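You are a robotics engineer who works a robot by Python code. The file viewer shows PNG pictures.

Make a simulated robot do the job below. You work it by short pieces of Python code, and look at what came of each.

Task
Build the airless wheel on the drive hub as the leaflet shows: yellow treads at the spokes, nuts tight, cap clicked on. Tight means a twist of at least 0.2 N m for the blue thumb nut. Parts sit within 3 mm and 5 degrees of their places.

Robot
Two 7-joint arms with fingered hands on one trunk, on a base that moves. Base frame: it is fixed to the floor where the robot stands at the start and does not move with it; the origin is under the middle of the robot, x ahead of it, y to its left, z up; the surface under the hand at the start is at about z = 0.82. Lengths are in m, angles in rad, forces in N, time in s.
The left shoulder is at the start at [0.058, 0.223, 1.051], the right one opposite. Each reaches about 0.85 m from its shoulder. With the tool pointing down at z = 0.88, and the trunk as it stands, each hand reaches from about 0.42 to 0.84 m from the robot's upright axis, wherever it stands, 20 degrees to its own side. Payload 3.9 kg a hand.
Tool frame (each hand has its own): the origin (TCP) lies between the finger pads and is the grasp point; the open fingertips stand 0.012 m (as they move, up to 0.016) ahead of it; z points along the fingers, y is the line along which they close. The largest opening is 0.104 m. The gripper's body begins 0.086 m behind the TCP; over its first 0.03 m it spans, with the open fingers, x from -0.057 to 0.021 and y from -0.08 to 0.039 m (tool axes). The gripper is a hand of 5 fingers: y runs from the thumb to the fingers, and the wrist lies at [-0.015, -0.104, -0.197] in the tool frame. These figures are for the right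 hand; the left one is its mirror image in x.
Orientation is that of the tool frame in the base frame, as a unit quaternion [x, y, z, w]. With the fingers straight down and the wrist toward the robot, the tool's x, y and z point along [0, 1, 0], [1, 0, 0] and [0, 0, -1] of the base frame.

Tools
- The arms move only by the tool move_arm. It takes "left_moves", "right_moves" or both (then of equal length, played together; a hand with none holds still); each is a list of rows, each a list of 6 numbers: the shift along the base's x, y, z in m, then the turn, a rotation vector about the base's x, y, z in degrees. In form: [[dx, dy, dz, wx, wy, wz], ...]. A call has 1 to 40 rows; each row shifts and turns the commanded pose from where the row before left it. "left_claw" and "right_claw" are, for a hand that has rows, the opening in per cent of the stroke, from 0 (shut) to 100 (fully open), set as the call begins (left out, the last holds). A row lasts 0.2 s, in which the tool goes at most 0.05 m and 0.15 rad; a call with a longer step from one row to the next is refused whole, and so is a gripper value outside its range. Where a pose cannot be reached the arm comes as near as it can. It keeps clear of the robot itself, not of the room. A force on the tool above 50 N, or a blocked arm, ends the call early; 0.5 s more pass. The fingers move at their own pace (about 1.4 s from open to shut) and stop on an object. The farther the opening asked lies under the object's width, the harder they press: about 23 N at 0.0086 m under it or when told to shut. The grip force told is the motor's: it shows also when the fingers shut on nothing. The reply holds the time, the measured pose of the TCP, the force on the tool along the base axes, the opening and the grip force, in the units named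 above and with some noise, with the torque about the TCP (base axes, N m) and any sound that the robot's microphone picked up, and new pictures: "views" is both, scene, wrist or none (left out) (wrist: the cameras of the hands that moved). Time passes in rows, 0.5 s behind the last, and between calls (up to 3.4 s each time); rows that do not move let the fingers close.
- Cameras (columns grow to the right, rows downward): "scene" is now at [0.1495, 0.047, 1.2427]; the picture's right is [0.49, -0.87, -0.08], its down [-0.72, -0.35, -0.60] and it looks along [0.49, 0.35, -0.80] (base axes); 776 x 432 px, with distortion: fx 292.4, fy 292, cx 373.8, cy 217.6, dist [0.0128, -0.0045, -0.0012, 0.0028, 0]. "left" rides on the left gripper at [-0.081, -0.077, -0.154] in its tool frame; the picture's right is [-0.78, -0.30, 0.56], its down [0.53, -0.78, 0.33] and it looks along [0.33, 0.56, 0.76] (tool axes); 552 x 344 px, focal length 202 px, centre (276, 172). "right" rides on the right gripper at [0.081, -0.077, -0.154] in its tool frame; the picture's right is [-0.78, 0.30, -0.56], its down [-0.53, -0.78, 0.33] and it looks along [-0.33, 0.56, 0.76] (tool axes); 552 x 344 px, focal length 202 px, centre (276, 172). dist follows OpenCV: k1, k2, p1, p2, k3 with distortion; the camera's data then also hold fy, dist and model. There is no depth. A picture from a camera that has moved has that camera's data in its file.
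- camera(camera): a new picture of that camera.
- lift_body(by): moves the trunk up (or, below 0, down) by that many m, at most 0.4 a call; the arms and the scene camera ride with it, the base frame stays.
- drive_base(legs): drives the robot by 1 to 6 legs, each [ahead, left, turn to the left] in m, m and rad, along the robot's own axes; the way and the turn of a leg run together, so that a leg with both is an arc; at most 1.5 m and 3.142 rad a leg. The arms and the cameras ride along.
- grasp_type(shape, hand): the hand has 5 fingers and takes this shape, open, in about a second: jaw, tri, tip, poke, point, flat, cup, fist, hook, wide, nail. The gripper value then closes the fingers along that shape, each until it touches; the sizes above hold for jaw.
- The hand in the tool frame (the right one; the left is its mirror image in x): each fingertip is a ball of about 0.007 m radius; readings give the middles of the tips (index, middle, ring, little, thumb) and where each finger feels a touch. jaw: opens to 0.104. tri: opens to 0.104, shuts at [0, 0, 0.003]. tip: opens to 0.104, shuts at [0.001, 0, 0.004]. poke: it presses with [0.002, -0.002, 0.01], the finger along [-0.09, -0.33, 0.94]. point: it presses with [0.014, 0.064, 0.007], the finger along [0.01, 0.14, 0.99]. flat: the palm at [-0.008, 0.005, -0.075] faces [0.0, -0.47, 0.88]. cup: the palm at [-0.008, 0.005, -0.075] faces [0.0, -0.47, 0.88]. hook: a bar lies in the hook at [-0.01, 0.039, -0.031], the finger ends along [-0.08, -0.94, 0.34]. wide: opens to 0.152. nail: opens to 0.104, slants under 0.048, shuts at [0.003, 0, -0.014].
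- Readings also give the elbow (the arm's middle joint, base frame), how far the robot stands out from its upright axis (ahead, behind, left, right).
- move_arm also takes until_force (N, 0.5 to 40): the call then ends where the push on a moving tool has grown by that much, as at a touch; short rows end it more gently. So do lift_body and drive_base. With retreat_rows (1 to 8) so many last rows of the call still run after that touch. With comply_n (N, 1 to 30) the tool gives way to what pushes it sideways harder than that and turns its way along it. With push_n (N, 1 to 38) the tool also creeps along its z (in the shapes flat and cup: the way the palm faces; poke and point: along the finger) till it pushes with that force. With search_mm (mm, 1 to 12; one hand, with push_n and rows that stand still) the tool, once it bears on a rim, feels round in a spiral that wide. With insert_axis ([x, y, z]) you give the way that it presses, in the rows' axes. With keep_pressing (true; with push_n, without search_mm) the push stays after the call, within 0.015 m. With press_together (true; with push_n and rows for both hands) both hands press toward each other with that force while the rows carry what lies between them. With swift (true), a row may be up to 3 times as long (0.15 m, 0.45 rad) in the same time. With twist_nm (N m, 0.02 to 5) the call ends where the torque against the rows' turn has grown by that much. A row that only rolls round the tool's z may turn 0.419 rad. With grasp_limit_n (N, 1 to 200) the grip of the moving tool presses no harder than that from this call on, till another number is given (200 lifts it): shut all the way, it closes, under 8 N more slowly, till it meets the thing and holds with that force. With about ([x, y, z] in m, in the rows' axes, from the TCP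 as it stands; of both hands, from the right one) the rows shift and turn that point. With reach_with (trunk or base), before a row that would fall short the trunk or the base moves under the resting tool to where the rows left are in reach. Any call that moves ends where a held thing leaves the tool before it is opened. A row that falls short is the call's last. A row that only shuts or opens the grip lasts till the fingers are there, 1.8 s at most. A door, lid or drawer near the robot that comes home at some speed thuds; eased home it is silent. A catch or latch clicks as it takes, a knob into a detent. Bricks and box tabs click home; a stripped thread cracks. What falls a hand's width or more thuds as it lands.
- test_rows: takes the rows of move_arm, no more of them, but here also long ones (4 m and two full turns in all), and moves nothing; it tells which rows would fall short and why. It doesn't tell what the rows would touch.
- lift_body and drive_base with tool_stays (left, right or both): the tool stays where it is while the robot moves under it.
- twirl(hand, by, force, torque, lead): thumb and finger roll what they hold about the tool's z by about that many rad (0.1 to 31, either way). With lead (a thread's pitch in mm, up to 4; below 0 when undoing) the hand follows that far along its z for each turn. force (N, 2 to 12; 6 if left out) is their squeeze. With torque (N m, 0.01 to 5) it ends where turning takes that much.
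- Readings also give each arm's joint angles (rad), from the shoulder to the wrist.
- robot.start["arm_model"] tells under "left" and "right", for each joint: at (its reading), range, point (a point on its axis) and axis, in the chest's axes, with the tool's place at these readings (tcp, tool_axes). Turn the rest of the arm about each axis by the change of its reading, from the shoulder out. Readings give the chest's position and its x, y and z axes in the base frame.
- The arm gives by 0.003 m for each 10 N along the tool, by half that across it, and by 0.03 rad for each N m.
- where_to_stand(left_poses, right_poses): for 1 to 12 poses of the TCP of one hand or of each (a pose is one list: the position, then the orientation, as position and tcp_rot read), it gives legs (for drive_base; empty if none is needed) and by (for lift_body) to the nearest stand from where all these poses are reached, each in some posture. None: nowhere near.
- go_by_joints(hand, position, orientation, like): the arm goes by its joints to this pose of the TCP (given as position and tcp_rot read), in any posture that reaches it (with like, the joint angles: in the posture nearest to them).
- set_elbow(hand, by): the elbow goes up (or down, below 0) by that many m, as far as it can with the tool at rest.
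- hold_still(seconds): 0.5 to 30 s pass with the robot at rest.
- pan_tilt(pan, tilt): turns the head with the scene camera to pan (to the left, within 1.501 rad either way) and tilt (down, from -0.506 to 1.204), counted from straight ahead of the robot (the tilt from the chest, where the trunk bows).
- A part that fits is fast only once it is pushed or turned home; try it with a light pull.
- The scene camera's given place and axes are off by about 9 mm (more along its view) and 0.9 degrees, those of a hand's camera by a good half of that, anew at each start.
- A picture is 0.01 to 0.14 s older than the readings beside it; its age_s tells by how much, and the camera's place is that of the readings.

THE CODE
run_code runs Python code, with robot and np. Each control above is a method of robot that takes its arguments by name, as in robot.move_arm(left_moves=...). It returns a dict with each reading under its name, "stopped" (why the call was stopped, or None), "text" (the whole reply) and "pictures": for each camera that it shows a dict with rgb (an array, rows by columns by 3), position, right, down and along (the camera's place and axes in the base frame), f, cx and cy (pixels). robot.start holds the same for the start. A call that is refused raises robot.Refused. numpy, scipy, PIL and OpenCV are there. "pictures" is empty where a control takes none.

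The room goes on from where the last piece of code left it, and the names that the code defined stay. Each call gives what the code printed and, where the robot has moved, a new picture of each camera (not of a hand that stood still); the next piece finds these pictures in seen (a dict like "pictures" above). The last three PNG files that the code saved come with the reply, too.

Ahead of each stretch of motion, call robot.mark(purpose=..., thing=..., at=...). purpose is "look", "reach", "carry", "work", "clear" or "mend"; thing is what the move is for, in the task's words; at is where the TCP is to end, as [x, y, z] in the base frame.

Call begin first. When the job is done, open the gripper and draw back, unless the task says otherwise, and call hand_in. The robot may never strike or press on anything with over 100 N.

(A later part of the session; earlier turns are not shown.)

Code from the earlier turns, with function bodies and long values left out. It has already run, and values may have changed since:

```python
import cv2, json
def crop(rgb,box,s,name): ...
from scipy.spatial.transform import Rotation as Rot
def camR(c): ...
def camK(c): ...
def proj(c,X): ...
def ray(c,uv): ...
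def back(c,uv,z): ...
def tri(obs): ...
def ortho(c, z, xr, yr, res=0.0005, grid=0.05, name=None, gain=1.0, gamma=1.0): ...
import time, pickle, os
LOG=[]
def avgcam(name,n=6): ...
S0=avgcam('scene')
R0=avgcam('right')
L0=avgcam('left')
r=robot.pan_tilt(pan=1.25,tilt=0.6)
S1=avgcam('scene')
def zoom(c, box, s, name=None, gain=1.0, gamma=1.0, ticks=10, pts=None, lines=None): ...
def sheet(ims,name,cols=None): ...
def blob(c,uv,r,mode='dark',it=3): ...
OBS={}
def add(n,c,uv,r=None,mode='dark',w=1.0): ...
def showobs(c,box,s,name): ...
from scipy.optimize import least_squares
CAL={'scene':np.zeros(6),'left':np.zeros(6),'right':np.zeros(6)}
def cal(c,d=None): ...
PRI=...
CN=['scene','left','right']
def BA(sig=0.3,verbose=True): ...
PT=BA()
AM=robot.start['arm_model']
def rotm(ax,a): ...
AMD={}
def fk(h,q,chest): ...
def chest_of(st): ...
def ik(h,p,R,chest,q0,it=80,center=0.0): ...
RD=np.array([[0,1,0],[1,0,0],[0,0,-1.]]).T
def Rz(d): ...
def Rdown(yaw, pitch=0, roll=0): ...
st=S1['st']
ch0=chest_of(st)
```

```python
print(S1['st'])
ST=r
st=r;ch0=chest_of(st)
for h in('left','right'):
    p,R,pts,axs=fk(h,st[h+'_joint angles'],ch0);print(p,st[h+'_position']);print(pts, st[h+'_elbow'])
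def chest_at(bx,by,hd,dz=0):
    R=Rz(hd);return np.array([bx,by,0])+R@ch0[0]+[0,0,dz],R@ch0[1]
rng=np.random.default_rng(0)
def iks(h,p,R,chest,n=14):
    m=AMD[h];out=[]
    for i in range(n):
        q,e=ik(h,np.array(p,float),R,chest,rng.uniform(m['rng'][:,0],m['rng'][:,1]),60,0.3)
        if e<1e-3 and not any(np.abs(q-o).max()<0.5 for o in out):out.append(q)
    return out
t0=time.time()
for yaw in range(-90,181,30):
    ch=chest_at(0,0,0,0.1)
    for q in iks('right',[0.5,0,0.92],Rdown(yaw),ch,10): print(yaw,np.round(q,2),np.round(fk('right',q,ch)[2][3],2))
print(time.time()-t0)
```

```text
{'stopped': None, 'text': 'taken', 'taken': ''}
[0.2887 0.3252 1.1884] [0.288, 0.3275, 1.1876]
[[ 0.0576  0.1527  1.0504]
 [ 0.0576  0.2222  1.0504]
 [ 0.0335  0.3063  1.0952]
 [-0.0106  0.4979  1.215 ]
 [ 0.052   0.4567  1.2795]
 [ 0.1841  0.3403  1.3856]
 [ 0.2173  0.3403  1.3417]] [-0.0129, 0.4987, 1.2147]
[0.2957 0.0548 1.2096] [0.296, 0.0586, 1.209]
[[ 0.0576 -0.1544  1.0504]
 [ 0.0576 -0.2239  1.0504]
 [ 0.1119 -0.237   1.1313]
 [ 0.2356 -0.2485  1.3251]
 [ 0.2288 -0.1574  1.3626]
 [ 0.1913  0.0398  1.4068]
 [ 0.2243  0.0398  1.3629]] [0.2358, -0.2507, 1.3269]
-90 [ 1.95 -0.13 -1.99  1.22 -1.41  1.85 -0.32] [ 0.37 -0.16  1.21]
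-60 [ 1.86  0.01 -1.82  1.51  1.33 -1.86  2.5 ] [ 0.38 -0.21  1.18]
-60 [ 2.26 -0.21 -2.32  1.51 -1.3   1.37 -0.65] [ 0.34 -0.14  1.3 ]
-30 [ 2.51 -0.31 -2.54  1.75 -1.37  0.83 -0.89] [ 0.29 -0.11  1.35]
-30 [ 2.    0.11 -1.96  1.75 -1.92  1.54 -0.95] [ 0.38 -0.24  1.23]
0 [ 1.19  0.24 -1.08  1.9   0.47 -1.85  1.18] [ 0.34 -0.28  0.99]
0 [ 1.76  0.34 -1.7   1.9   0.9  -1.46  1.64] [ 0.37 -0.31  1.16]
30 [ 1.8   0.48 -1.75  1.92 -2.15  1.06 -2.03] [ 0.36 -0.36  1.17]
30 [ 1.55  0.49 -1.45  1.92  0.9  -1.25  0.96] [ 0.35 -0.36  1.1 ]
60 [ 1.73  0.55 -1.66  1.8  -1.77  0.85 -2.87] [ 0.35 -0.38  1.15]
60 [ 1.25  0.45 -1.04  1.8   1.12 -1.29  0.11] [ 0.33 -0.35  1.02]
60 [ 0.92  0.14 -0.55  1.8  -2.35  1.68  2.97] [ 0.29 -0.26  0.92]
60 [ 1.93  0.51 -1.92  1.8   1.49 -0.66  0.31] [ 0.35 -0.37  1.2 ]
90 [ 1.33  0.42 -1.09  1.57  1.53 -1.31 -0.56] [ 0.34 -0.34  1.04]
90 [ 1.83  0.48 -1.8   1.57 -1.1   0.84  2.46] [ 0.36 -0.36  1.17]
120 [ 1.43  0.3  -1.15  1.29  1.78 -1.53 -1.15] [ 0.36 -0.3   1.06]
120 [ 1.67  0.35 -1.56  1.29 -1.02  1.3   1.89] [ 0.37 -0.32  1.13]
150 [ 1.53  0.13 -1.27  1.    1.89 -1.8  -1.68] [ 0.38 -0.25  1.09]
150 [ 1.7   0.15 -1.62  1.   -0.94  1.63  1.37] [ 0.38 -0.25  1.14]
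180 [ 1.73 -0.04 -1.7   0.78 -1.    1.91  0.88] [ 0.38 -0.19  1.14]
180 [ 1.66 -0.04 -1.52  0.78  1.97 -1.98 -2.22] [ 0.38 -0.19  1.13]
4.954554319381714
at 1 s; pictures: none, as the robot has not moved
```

```python
c=cal(S1)
for n,uv,z in [('ltable corner',(66,212),0.82),('ltable corner2',(8,312),0.82),('ltable foot',(156,410),0),('ltable foot2',(162,325),0),('our leg',(400,379),0),('door foot',(195,320),0),('leaflet TL',(512,73),1.08),('leaflet BL',(453,196),0.815)]:
    print(n,back(c,uv,z))
def quat(R): return Rot.from_matrix(R).as_quat()
def pose(p,R): return [float(x) for x in list(p)+list(quat(R))]
print(quat(Rdown(0)))
rp=[pose([0.507,0.02,0.83],Rdown(8)),pose([0.34,0.285,0.97],Rdown(8)),pose([0.34,0.285,0.87],Rdown(8)),pose([0.275,0.11,0.86],Rdown(20)),pose([0.29,-0.07,0.86],Rdown(20)),pose([0.25,0.285,0.92],Rdown(40))]
lp=[pose([0.325,0.507,0.86],Rdown(8)),pose([0.34,0.285,1.0],Rdown(8)),pose([0.21,0.62,0.86],Rdown(0))]
print(robot.where_to_stand(left_poses=lp,right_poses=rp)['text'])
rp+= [pose([0.72,0.05,0.83],Rdown(8)),pose([0.63,0.18,0.87],Rdown(8))]
print(robot.where_to_stand(left_poses=lp,right_poses=rp)['text'])
ch=chest_at(-0.12,0.2,8,0.0)
for h,ps in(('right',rp),('left',lp)):
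  for p in ps:
    s=iks(h,p[:3],Rot.from_quat(p[3:]).as_matrix(),ch,8);print(h,p[:3],[np.round(q,1).tolist() for q in s][:3])
```

```text
ltable corner [-0.7208  1.2114  0.82  ]
ltable corner2 [-0.6289  0.7384  0.82  ]
ltable foot [-0.8209  0.8953  0.    ]
ltable foot2 [-0.905   1.3678 -0.    ]
our leg [0.1931 0.6158 0.    ]
door foot [-0.7237  1.3199  0.    ]
leaflet TL [0.565  0.6354 1.08  ]
leaflet BL [0.4342 0.636  0.815 ]
[0.7071 0.7071 0.     0.    ]
legs: [[-0.075, 0.075, 0.0]]
by: 0.1
legs: [[0.0, 0.225, 0.0], [0.0, 0.0, 0.262]]
by: 0.2
right [0.507, 0.02, 0.83] [[1.0, -0.4, 0.6, 1.7, 2.7, 1.7, 2.5], [-0.8, 2.4, 0.7, 1.7, 1.2, -0.7, 1.2], [1.5, 0.9, -1.3, 1.7, 1.0, -1.2, 0.8]]
right [0.34, 0.285, 0.97] [[2.1, 0.3, -1.5, 1.9, 1.3, -1.6, 1.6], [2.2, 0.3, -1.6, 1.9, -1.8, 1.5, -1.5]]
right [0.34, 0.285, 0.87] [[2.0, 0.3, -1.8, 2.0, -2.0, 1.4, -1.3], [2.0, 0.3, -1.7, 2.0, 1.1, -1.5, 1.7]]
right [0.275, 0.11, 0.86] []
right [0.29, -0.07, 0.86] [[-0.3, 1.3, 0.6, 2.4, -1.9, 1.3, -2.6], [0.3, 2.1, -0.4, 2.4, -2.0, 0.5, -2.2], [1.1, 1.7, -0.9, 2.4, 1.2, -0.9, 0.7]]
right [0.25, 0.285, 0.92] [[1.9, 0.4, -1.5, 2.2, 1.2, -1.4, 1.3], [2.3, 0.4, -1.8, 2.2, -1.9, 1.1, -1.7]]
right [0.72, 0.05, 0.83] []
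right [0.63, 0.18, 0.87] [[1.8, 0.3, -1.7, 0.9, -1.9, 1.0, -2.4], [1.6, 0.3, -1.3, 0.9, 0.9, -1.2, 0.6]]
left [0.325, 0.507, 0.86] [[-0.6, 2.2, 0.6, 2.2, 1.1, -0.9, 1.4], [1.5, 1.1, -1.3, 2.2, -2.2, 1.4, -2.1], [1.5, 1.1, -1.3, 2.2, 1.0, -1.4, 1.1]]
left [0.34, 0.285, 1.0] [[2.1, 0.4, -1.5, 2.0, 1.3, -1.6, 1.5]]
left [0.21, 0.62, 0.86] [[1.0, 1.8, -0.9, 2.3, -1.8, 0.8, -2.6], [1.2, 1.8, -1.1, 2.3, 1.3, -0.9, 0.6], [-0.4, 1.3, 0.7, 2.3, -1.9, 1.3, -2.7]]
at 1 s; pictures: scene
```

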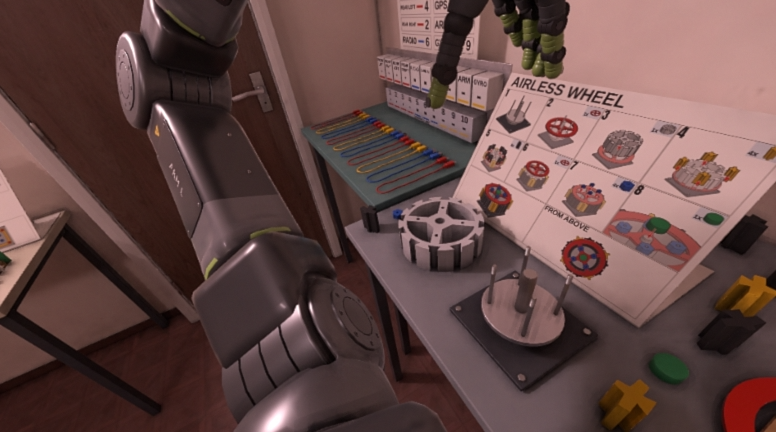

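```python
def brief(r,h=None):
    global ST
    ST=r
    print('t',r['t'],'stopped',r['stopped'],'base',r.get('robot x, y, heading'),'chest',r.get('chest position'))
    for s in ([h] if h else ['left','right']):
        print(s,'p',r[s+'_position'],'F',r[s+'_contact_force'],'M',r[s+'_moment'],'w',r[s+'_gripper_width'],'gf',r[s+'_grip_force'],'q',r[s+'_joint angles'])
    known=set(robot.start.keys())
    for k in r:
        if k not in known: print('  ',k,':',r[k])
robot.mark(purpose='reach',thing='drive hub and the parts round it',at=[0.19,0.29,1.31])
r=robot.drive_base(legs=[[-0.09,0.195,0.14]]);brief(r)
r=robot.lift_body(by=0.10);brief(r)
r=robot.pan_tilt(pan=-0.12,tilt=0.80);print(r['text']);ST=r
S2=avgcam('scene');R2=avgcam('right');L2=avgcam('left')
zoom(S2,(0,0,776,432),2,'a.png',1.3,0.8,50)
```

```text
t 3.9 stopped None base [-0.102, 0.1912, 0.135] chest [-0.0845, 0.1936, 1.0567]
left p [0.138, 0.5518, 1.1878] F [0.7, -0.3, -0.8] M [0.0, 0.02, 0.0] w 0.1035 gf 0.1 q [0.66, 2.115, 0.482, 1.991, 2.18, -1.595, 0.606]
right p [0.1822, 0.2861, 1.2078] F [-0.7, -0.4, 0.4] M [-0.01, 0.0, 0.01] w 0.1039 gf 0.1 q [2.717, 0.136, -1.295, 1.625, -1.21, 1.857, -1.555]
t 5.7 stopped None base [-0.102, 0.1912, 0.135] chest [-0.1188, 0.1892, 1.16]
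left p [0.1386, 0.5537, 1.2862] F [0.6, 0.0, -0.1] M [0.0, 0.01, -0.01] w 0.1035 gf 0.1 q [0.459, 2.157, 0.443, 1.969, 2.157, -1.485, 0.576]
right p [0.1817, 0.2874, 1.3079] F [-0.3, -0.5, 0.4] M [0.04, -0.02, 0.01] w 0.1039 gf 0.1 q [2.407, 0.094, -1.166, 1.604, -1.403, 1.981, -1.571]
t: 7.6
left_position: [0.1363, 0.5526, 1.2872]
left_tcp_rot: [0.655, 0.755, -0.002, 0.002]
left_contact_force: [0.1, 0.0, 0.4]
left_moment: [-0.01, 0.01, -0.03]
left_gripper_width: 0.1035
left_grip_force: 0.0
left_shape: jaw
left_fingertips: [[-0.006, 0.058, 0.0034], [0.011, 0.0586, 0.0045], [0.0285, 0.0597, 0.0002], [0.0436, 0.0577, -0.0192], [-0.0001, -0.0584, 0.0023]]
left_joint angles: [0.461, 2.157, 0.443, 1.969, 2.157, -1.487, 0.576]
left_elbow: [-0.2027, 0.6692, 1.3403]
right_position: [0.1827, 0.2873, 1.3086]
right_tcp_rot: [0.656, 0.754, -0.001, 0.002]
right_contact_force: [-1.4, 0.1, 1.0]
right_moment: [0.02, 0.01, -0.01]
right_gripper_width: 0.1039
right_grip_force: 0.1
right_shape: jaw
right_fingertips: [[0.0058, 0.0581, 0.0033], [-0.0109, 0.0596, 0.0041], [-0.028, 0.0589, 0.001], [-0.043, 0.0577, -0.0189], [-0.0001, -0.0589, 0.002]]
right_joint angles: [2.409, 0.094, -1.166, 1.602, -1.403, 1.981, -1.571]
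right_elbow: [0.1773, -0.0113, 1.3966]
trunk travel left (down, up): [-0.275, 0.116]
robot x, y, heading: [-0.102, 0.1912, 0.135]
stands out: [0.371, 0.382, 0.574, 0.297]
chest position: [-0.1192, 0.1889, 1.1601]
chest axes: [[0.9891, 0.1389, -0.0497], [-0.1391, 0.9903, -0.0018], [0.049, 0.0087, 0.9988]]
head pan, tilt: [-0.119, 0.799]
at 8 s; pictures: scene, right, left, a.png
```

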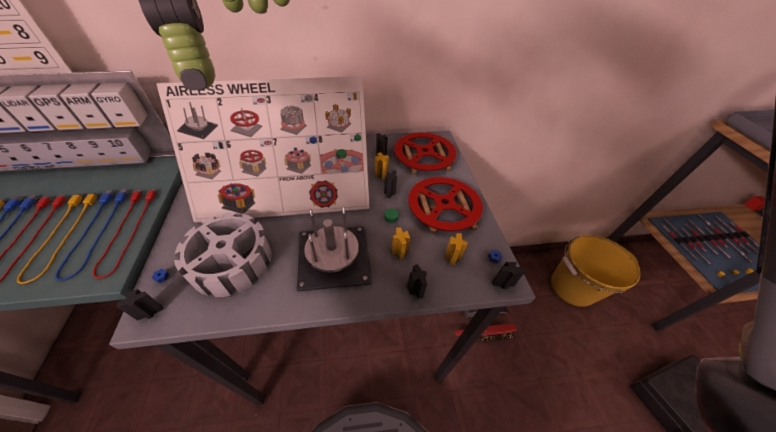

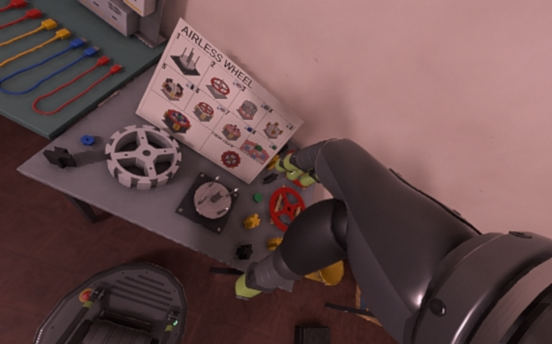

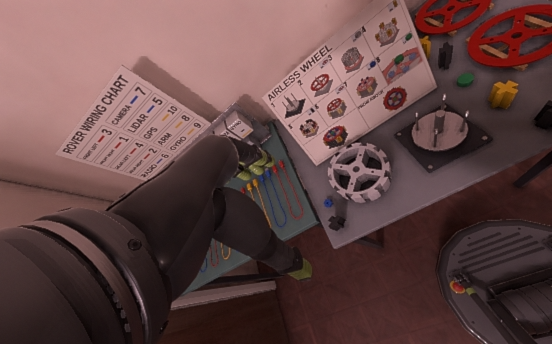

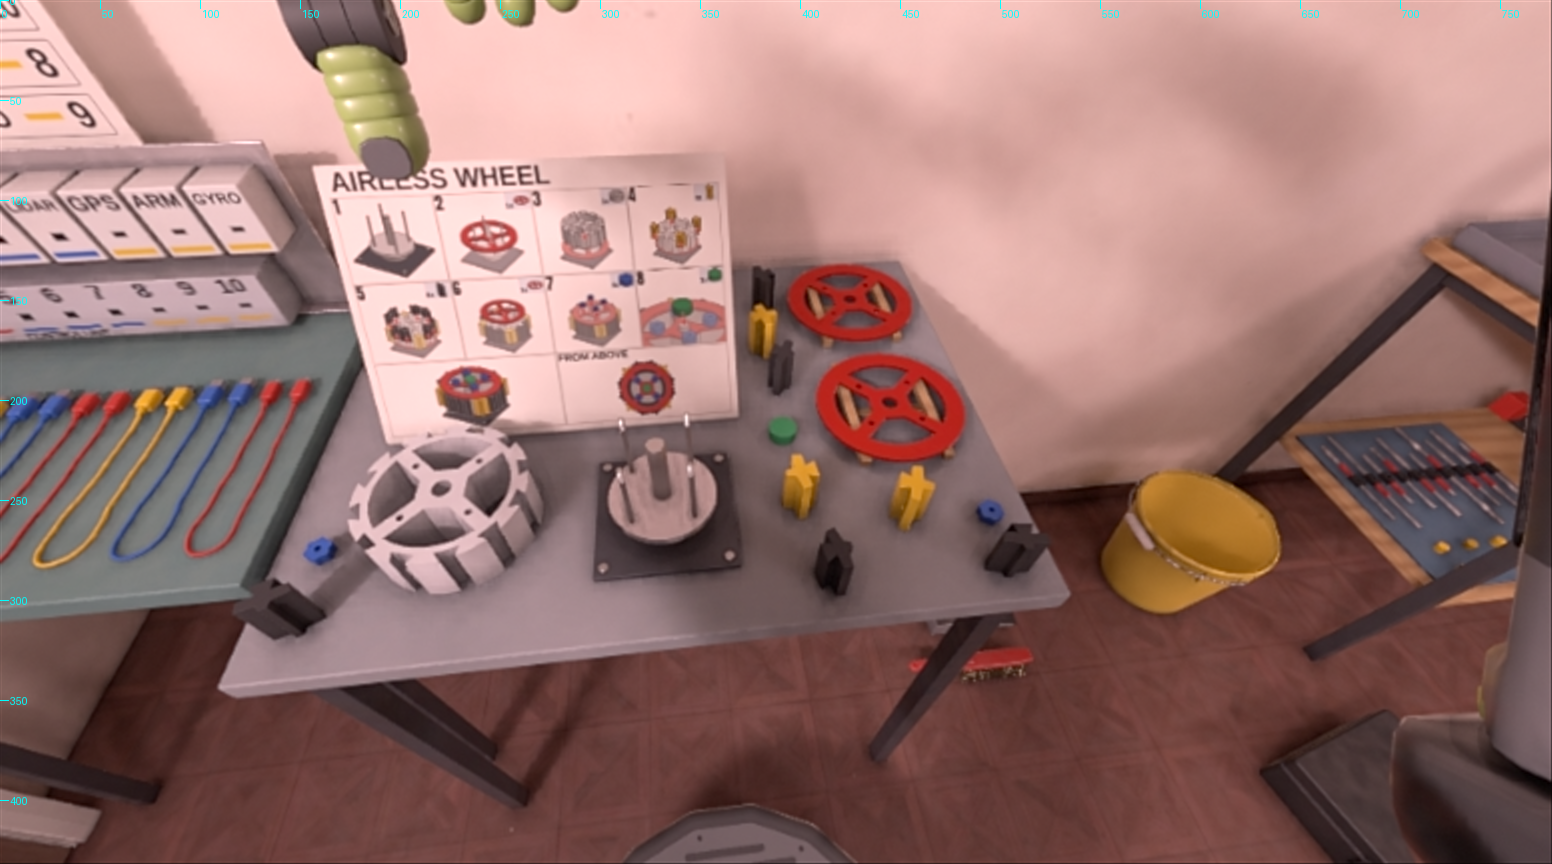

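```python
SPEC={'sA':(0.0075,'bright'),'sB':(0.0075,'bright'),'sC':(0.0075,'bright'),'sD':(0.0075,'bright'),'c0':(0.015,'dark'),'c1':(0.006,'dark'),'c2':(0.006,'dark'),'c3':(0.006,'dark'),'c4':(0.006,'dark'),
'd0':(0.015,'red'),'e0':(0.015,'red'),'lg':(0.006,'green'),'lc':(0.012,'green'),'ln':(0.013,'blue'),'n1':(0.006,'dark'),'n2':(0.006,'dark')}
def autoadd(c,names,off=(0,0),w=1.0):
    cc=cal(c)
    for n in names:
        u=proj(cc,PT[n])+off
        if not(4<u[0]<c['rgb'].shape[1]-4 and 4<u[1]<c['rgb'].shape[0]-4):continue
        dep=(PT[n]-cc['position'])@cc['along'];rr=max(2.2,SPEC[n][0]*c['f']/dep)
        v=add(n,c,u,rr,SPEC[n][1],w);print(n,np.round(v-u,1),end='; ')
    print()
OBS['c4'][S0['id']]=(np.array([196.7,181.3]),1.)
for c,box,s,f in((S2,(140,100,520,310),4,'a.png'),(R2,(60,90,310,240),6,'b.png'),(L2,(300,0,552,230),6,'c.png')):
    zoom(c,box,s,f,1.3,0.8,10,proj(cal(c),np.array(list(PT.values()))))
```

```text
at 8 s; pictures: a.png, b.png, c.png
```

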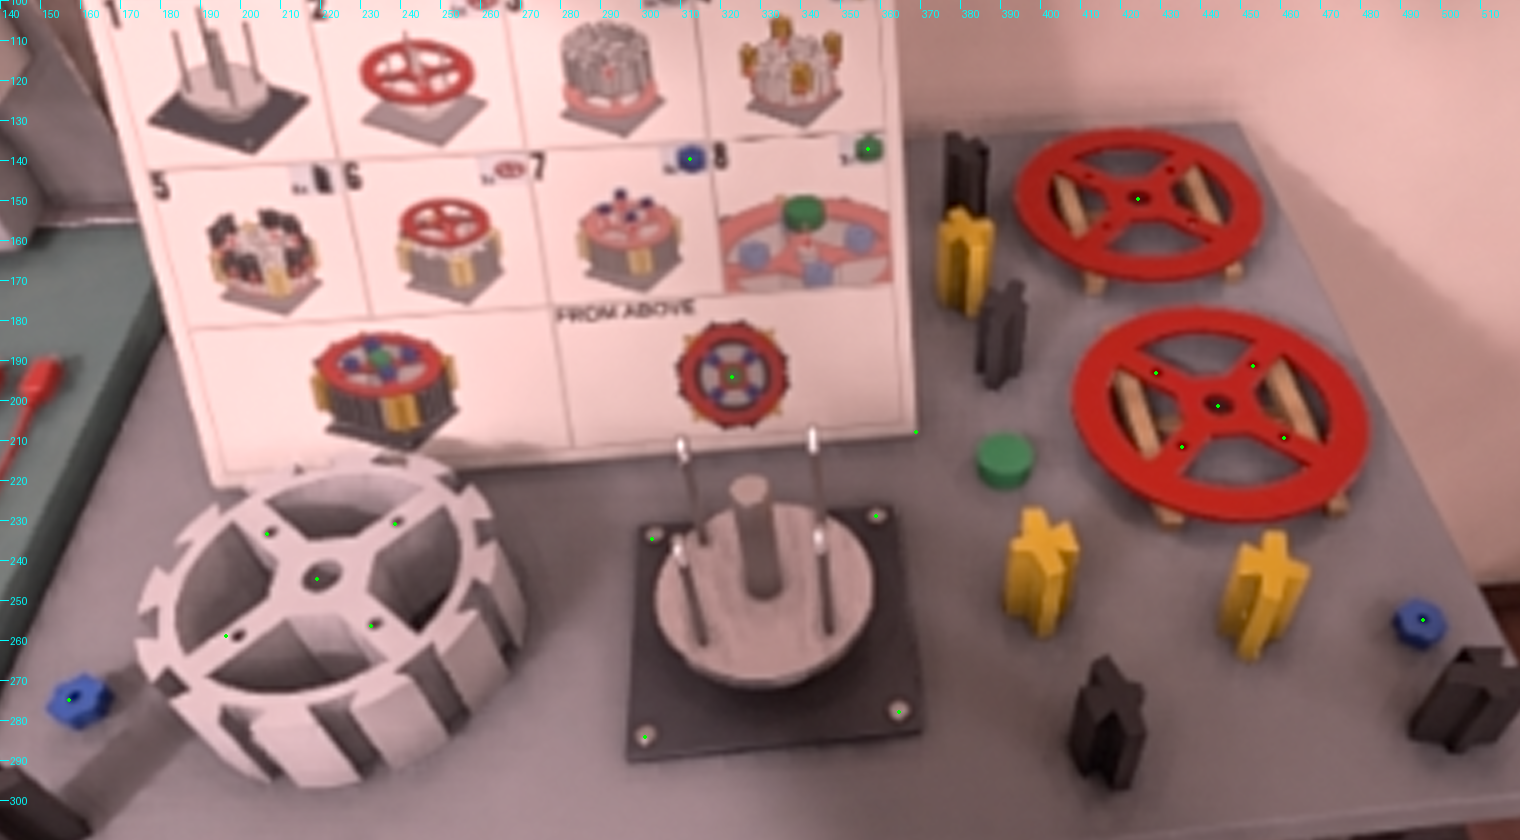

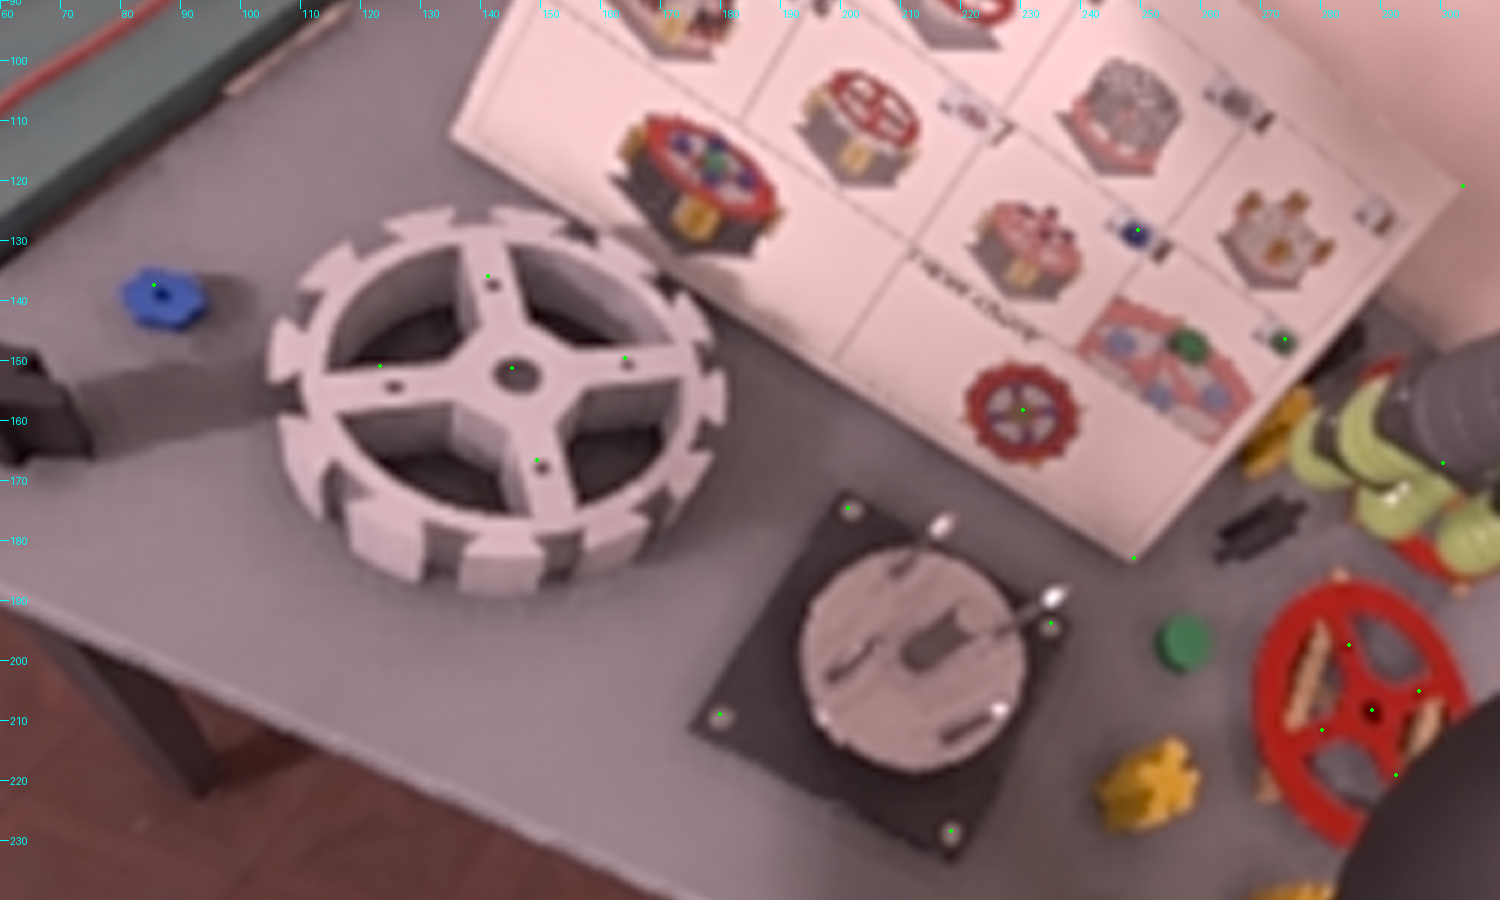

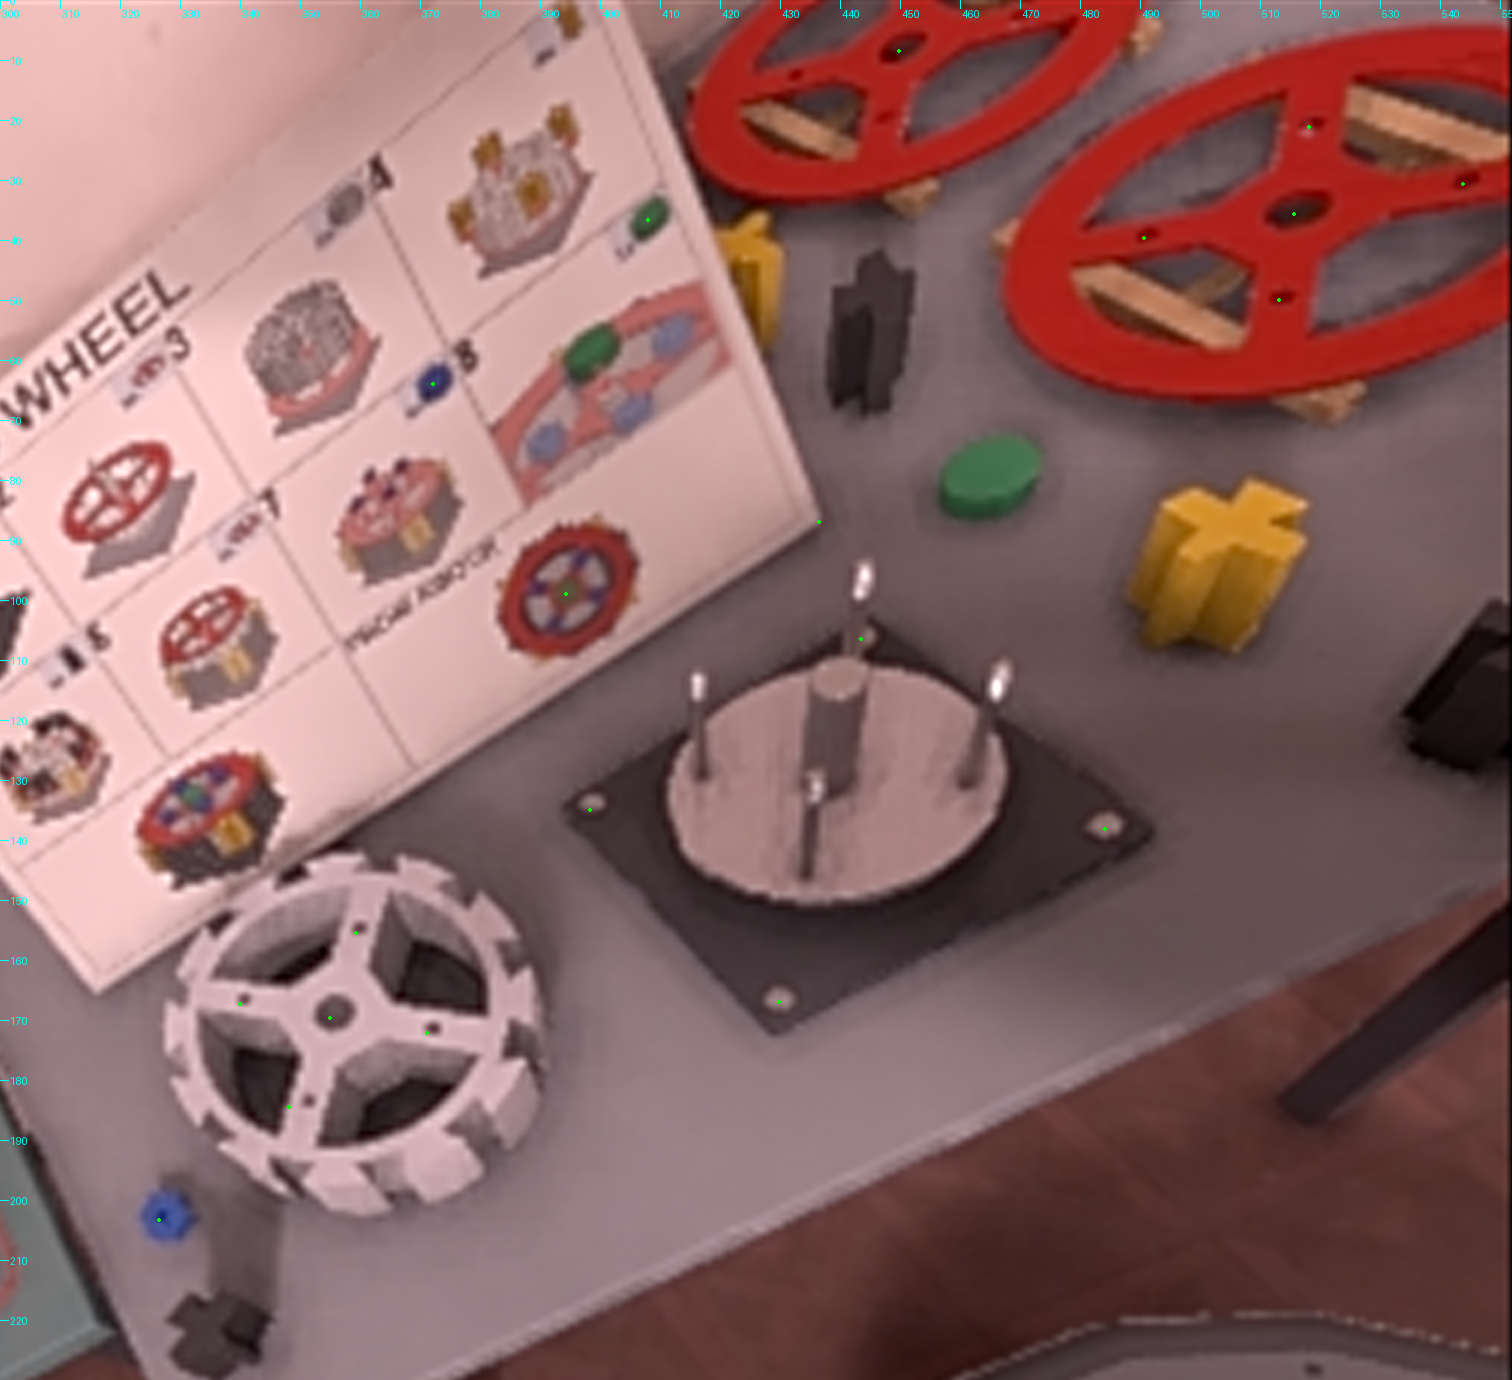

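```python
OBS['c4'].pop(S0['id']);OBS['c4'].pop(S1['id'])
add('c4',S2,(199.6,258.8),2.8);add('c4',R2,(125.6,154.3),2.5);add('c4',L2,(351.3,183.3),2.2)
add('c4',S0,(196.8,181.4),2.5);add('c4',S1,(417.7,218.5),2.2)
for n in['d1','d2','d3','d4']:SPEC[n]=(0.0055,'red')
autoadd(S2,['sA','sB','sC','sD','c0','c1','c2','c3','d0','e0','lg','lc','ln','n1','d1','d2','d3','d4'],(0.3,-0.3))
add('n2',S2,(158.6,273.8),2.5)
autoadd(R2,['sA','sB','sD','lg','d0'],(0.2,0.4));autoadd(R2,['c0','c1','c2','c3','n2'],(0.7,1.3))
autoadd(L2,['sA','sB','sD','c0','c1','c2','c3','d0','e0','lg','lc','ln'],(0.5,-0.6))
add('lBL',R2,(134.8,112.2));add('lBL',L2,(316,165.6));add('lBL',S2,(193.6,222));add('lBR',S2,(369,208.5));add('lBR',L2,(436.5,86.8));add('lBR',R2,(248.4,183.5))
add('lTR',S2,(362,75.7),w=0.4);add('lTL',S2,(156.5,83),w=0.5);add('lTL',S1,(511.5,73),w=0.5)
PT=BA()
```

```text
sA [-0.3  0.1]; sB [-0.3 -0.1]; sC [-0.2  0. ]; sD [ 0.1 -1.3]; c0 [ 0.5 -0.2]; c1 [ 0.7 -0.3]; c2 [ 0.2 -0.3]; c3 [ 0.7 -0.2]; d0 [-0.3  0.1]; e0 [-0.2 -0.2]; lg [-0.1  0. ]; lc [-0.   0.2]; ln [-0.1  0.1]; n1 [-0.5 -0.1]; d1 [ 1.5 -3.2]; d2 [-1.3 -0.9]; d3 [ 1. -3.]; d4 [-0.5 -0.2]; 
sA [-0.2  0.2]; sB [-0.2 -0. ]; sD [ 0.4 -0.1]; lg [-0.6  0.2]; d0 [-0.3 -0. ]; 
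c0 [ 0.  -0.1]; c1 [0.  0.2]; c2 [-0.3 -0.3]; c3 [0.1 0.1]; n2 [0.5 0.2]; 
sA [-0.5  0.1]; sB [-0.5 -0.1]; sD [-0.1 -0.9]; c0 [ 0.3 -0.3]; c1 [ 0.2 -0.2]; c2 [ 0.  -0.2]; c3 [ 0.6 -0.2]; d0 [-0.2  0.2]; e0 [0.1 0.1]; lg [-0.3  0.1]; lc [-0.1  0.1]; ln [-0.4  0.1]; 
scene [ -0.0188   4.7223 -10.5378] [-0.7818  0.3922 -0.3824] sd [0.6986 1.503  1.1574]
left [ -1.8715  -0.5446 -10.438 ] [-0.2188  0.276   0.1688] sd [1.6925 1.2826 1.4293]
right [ 3.2275 -0.5083  2.5143] [0.5459 0.3773 0.295 ] sd [1.6436 1.887  1.4852]
sA [0.2686 0.3372 0.8287] [0.6 0.6 2. ] {0: (-0.1, 0.1), 3: (0.2, 0.2), 1: (-0.4, 0.2), 2: (-0.2, -0.3), 4: (0.3, -0.2), 5: (0.1, -0.2), 6: (0.0, 0.3)}
sB [0.2865 0.2106 0.8297] [0.6 0.5 2.1] {0: (-0.4, -0.0), 3: (-0.1, 0.1), 1: (0.2, -0.1), 2: (-0.1, -0.1), 4: (0.2, -0.1), 5: (0.2, -0.0), 6: (0.0, 0.4)}
sC [0.4139 0.2289 0.829 ] [1.  0.7 2.4] {0: (0.1, -0.1), 3: (-0.1, 0.1), 1: (-0.1, 0.0), 2: (-0.1, 0.0), 4: (0.1, -0.1)}
sD [0.394  0.3553 0.8293] [1.  0.8 2.4] {3: (0.3, -0.6), 2: (-0.0, -0.4), 4: (-0.0, 0.5), 5: (-0.1, 0.2), 6: (0.2, 0.6)}
c0 [0.325  0.502  0.8782] [0.7 0.9 2. ] {0: (-0.2, -0.1), 3: (0.1, 0.1), 4: (0.2, -0.1), 5: (-0.0, -0.3), 6: (0.1, 0.4)}
c1 [0.3521 0.5381 0.8781] [0.8 0.9 2. ] {0: (-0.1, -0.0), 3: (0.1, 0.1), 4: (0.1, 0.0), 5: (0.1, -0.3), 6: (0.2, 0.3)}
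c2 [0.3612 0.4753 0.8781] [0.7 0.9 2. ] {0: (-0.1, 0.3), 3: (0.3, -0.4), 2: (0.1, -0.0), 4: (0.1, 0.1), 5: (0.1, -0.2), 6: (0.0, 0.3)}
c3 [0.2984 0.4659 0.8785] [0.7 0.8 2. ] {0: (-0.2, 0.0), 3: (0.1, 0.2), 4: (0.1, -0.1), 5: (0.1, -0.3), 6: (0.1, 0.2)}
c4 [0.2894 0.5289 0.8783] [0.7 0.9 2. ] {4: (0.2, 0.0), 5: (-0.0, -0.4), 6: (0.1, 0.1), 0: (-0.1, -0.1), 3: (-0.0, 0.1)}
d0 [0.5058 0.019  0.8338] [1.2 0.8 2.6] {0: (-0.0, -0.0), 1: (-0.1, 0.2), 2: (-0.0, -0.1), 4: (0.1, -0.1), 5: (0.1, -0.1), 6: (-0.0, 0.1)}
d1 [0.5315 0.055  0.837 ] [1.9 0.9 3.2] {0: (0.2, -0.4), 2: (0.3, -0.3), 4: (-1.5, 2.9)}
d2 [ 0.5425 -0.0077  0.8346] [1.8 1.  3.1] {0: (-0.2, -0.3), 2: (-0.2, -0.1), 4: (0.9, 0.8)}
d3 [ 0.4784 -0.017   0.8362] [1.5 0.9 3.1] {0: (0.2, -0.3), 2: (0.3, -0.3), 4: (-1.2, 2.7)}
d4 [0.4699 0.0461 0.8346] [1.3 0.8 2.8] {0: (-0.1, -0.0), 2: (-0.1, -0.1), 4: (0.1, 0.1)}
e0 [0.7182 0.0501 0.8341] [2.  1.  2.8] {0: (-0.0, -0.1), 1: (-0.2, 0.3), 2: (0.0, -0.3), 4: (-0.0, 0.2), 6: (-0.2, -0.1)}
lg [0.4914 0.3194 0.8628] [0.9 0.8 2.2] {0: (0.0, -0.1), 3: (-0.0, 0.1), 1: (-0.1, 0.1), 2: (0.0, -0.1), 4: (-0.0, -0.1), 5: (0.4, -0.1), 6: (-0.0, 0.2)}
lc [0.5682 0.2391 0.9732] [1.1 0.8 2.1] {0: (-0.1, -0.1), 3: (-0.0, 0.1), 1: (0.1, 0.2), 2: (-0.1, -0.0), 4: (-0.0, -0.1), 6: (0.0, 0.1)}
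ln [0.5538 0.339  0.9733] [1.  0.9 2.1] {0: (-0.0, -0.1), 3: (0.0, 0.1), 1: (0.0, 0.1), 2: (-0.1, 0.0), 4: (-0.0, -0.1), 6: (0.0, 0.1)}
n1 [ 0.3488 -0.0698  0.8338] [0.9 0.9 2.9] {0: (-0.1, 0.0), 1: (0.2, 0.0), 2: (-0.0, 0.1), 4: (0.0, -0.0)}
n2 [0.277  0.6245 0.8365] [0.9 1.3 2.3] {3: (-0.0, -0.1), 2: (0.4, -0.0), 4: (0.0, -0.0), 5: (-0.1, -0.2)}
lBR [0.4864 0.2084 0.8223] [1.  0.7 2.3] {0: (0.3, 0.2), 3: (-0.5, 0.0), 1: (-0.0, 0.2), 2: (-0.0, -0.2), 4: (0.0, -0.6), 6: (-0.1, -0.0), 5: (0.4, -0.1)}
lTR [0.6317 0.2306 1.0839] [4.2 1.1 3.3] {1: (-0.2, 0.6), 2: (-0.5, -0.3), 4: (-0.4, -0.4)}
lBL [0.4262 0.6245 0.8208] [1.8 1.6 3.1] {5: (0.1, 0.1), 6: (-0.1, 0.0), 4: (-0.0, -0.0)}
lTL [0.5733 0.6436 1.0819] [5.1 4.6 3.1] {4: (-0.1, 0.3), 3: (0.1, -0.2)}
at 8 s; pictures: none, as the robot has not moved
```

```python
for n in['d1','d2','d3']:OBS[n].pop(S2['id'])
PT=BA(verbose=False)
ims=[ortho(cal(c),0.836,(0.40,0.61),(-0.085,0.125),0.0003,0.02,None,1.6,0.8) for c in (S0,L0)]
ims+=[ortho(cal(c),0.878,(0.22,0.43),(0.395,0.605),0.0003,0.02,None,1.3,0.9) for c in (S0,S2)]
sheet(ims,'a.png',2)
ims=[ortho(cal(c),0.857,(0.25,0.43),(0.19,0.37),0.00035,0.02,None,1.3,0.9) for c in (S0,S1,S2,R0,L0,L2)]
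sheet(ims,'b.png',3)
ims=[ortho(cal(c),0.93,(0.27,0.41),(0.21,0.35),0.00027,0.02,None,1.3,0.9) for c in (S0,S1,S2,R0,L0,L2)]
sheet(ims,'c.png',3)
```

```text
scene [  0.0536   5.9149 -10.287 ] [-0.6983  0.3821 -0.3926] sd [0.6948 1.5084 1.1536]
left [-1.5801 -0.1043 -9.9128] [-0.2089  0.2674  0.1608] sd [1.6827 1.2802 1.4283]
right [ 2.9361 -0.3331  2.8744] [0.552  0.3696 0.2915] sd [1.632  1.8823 1.4829]
at 8 s; pictures: a.png, b.png, c.png
```

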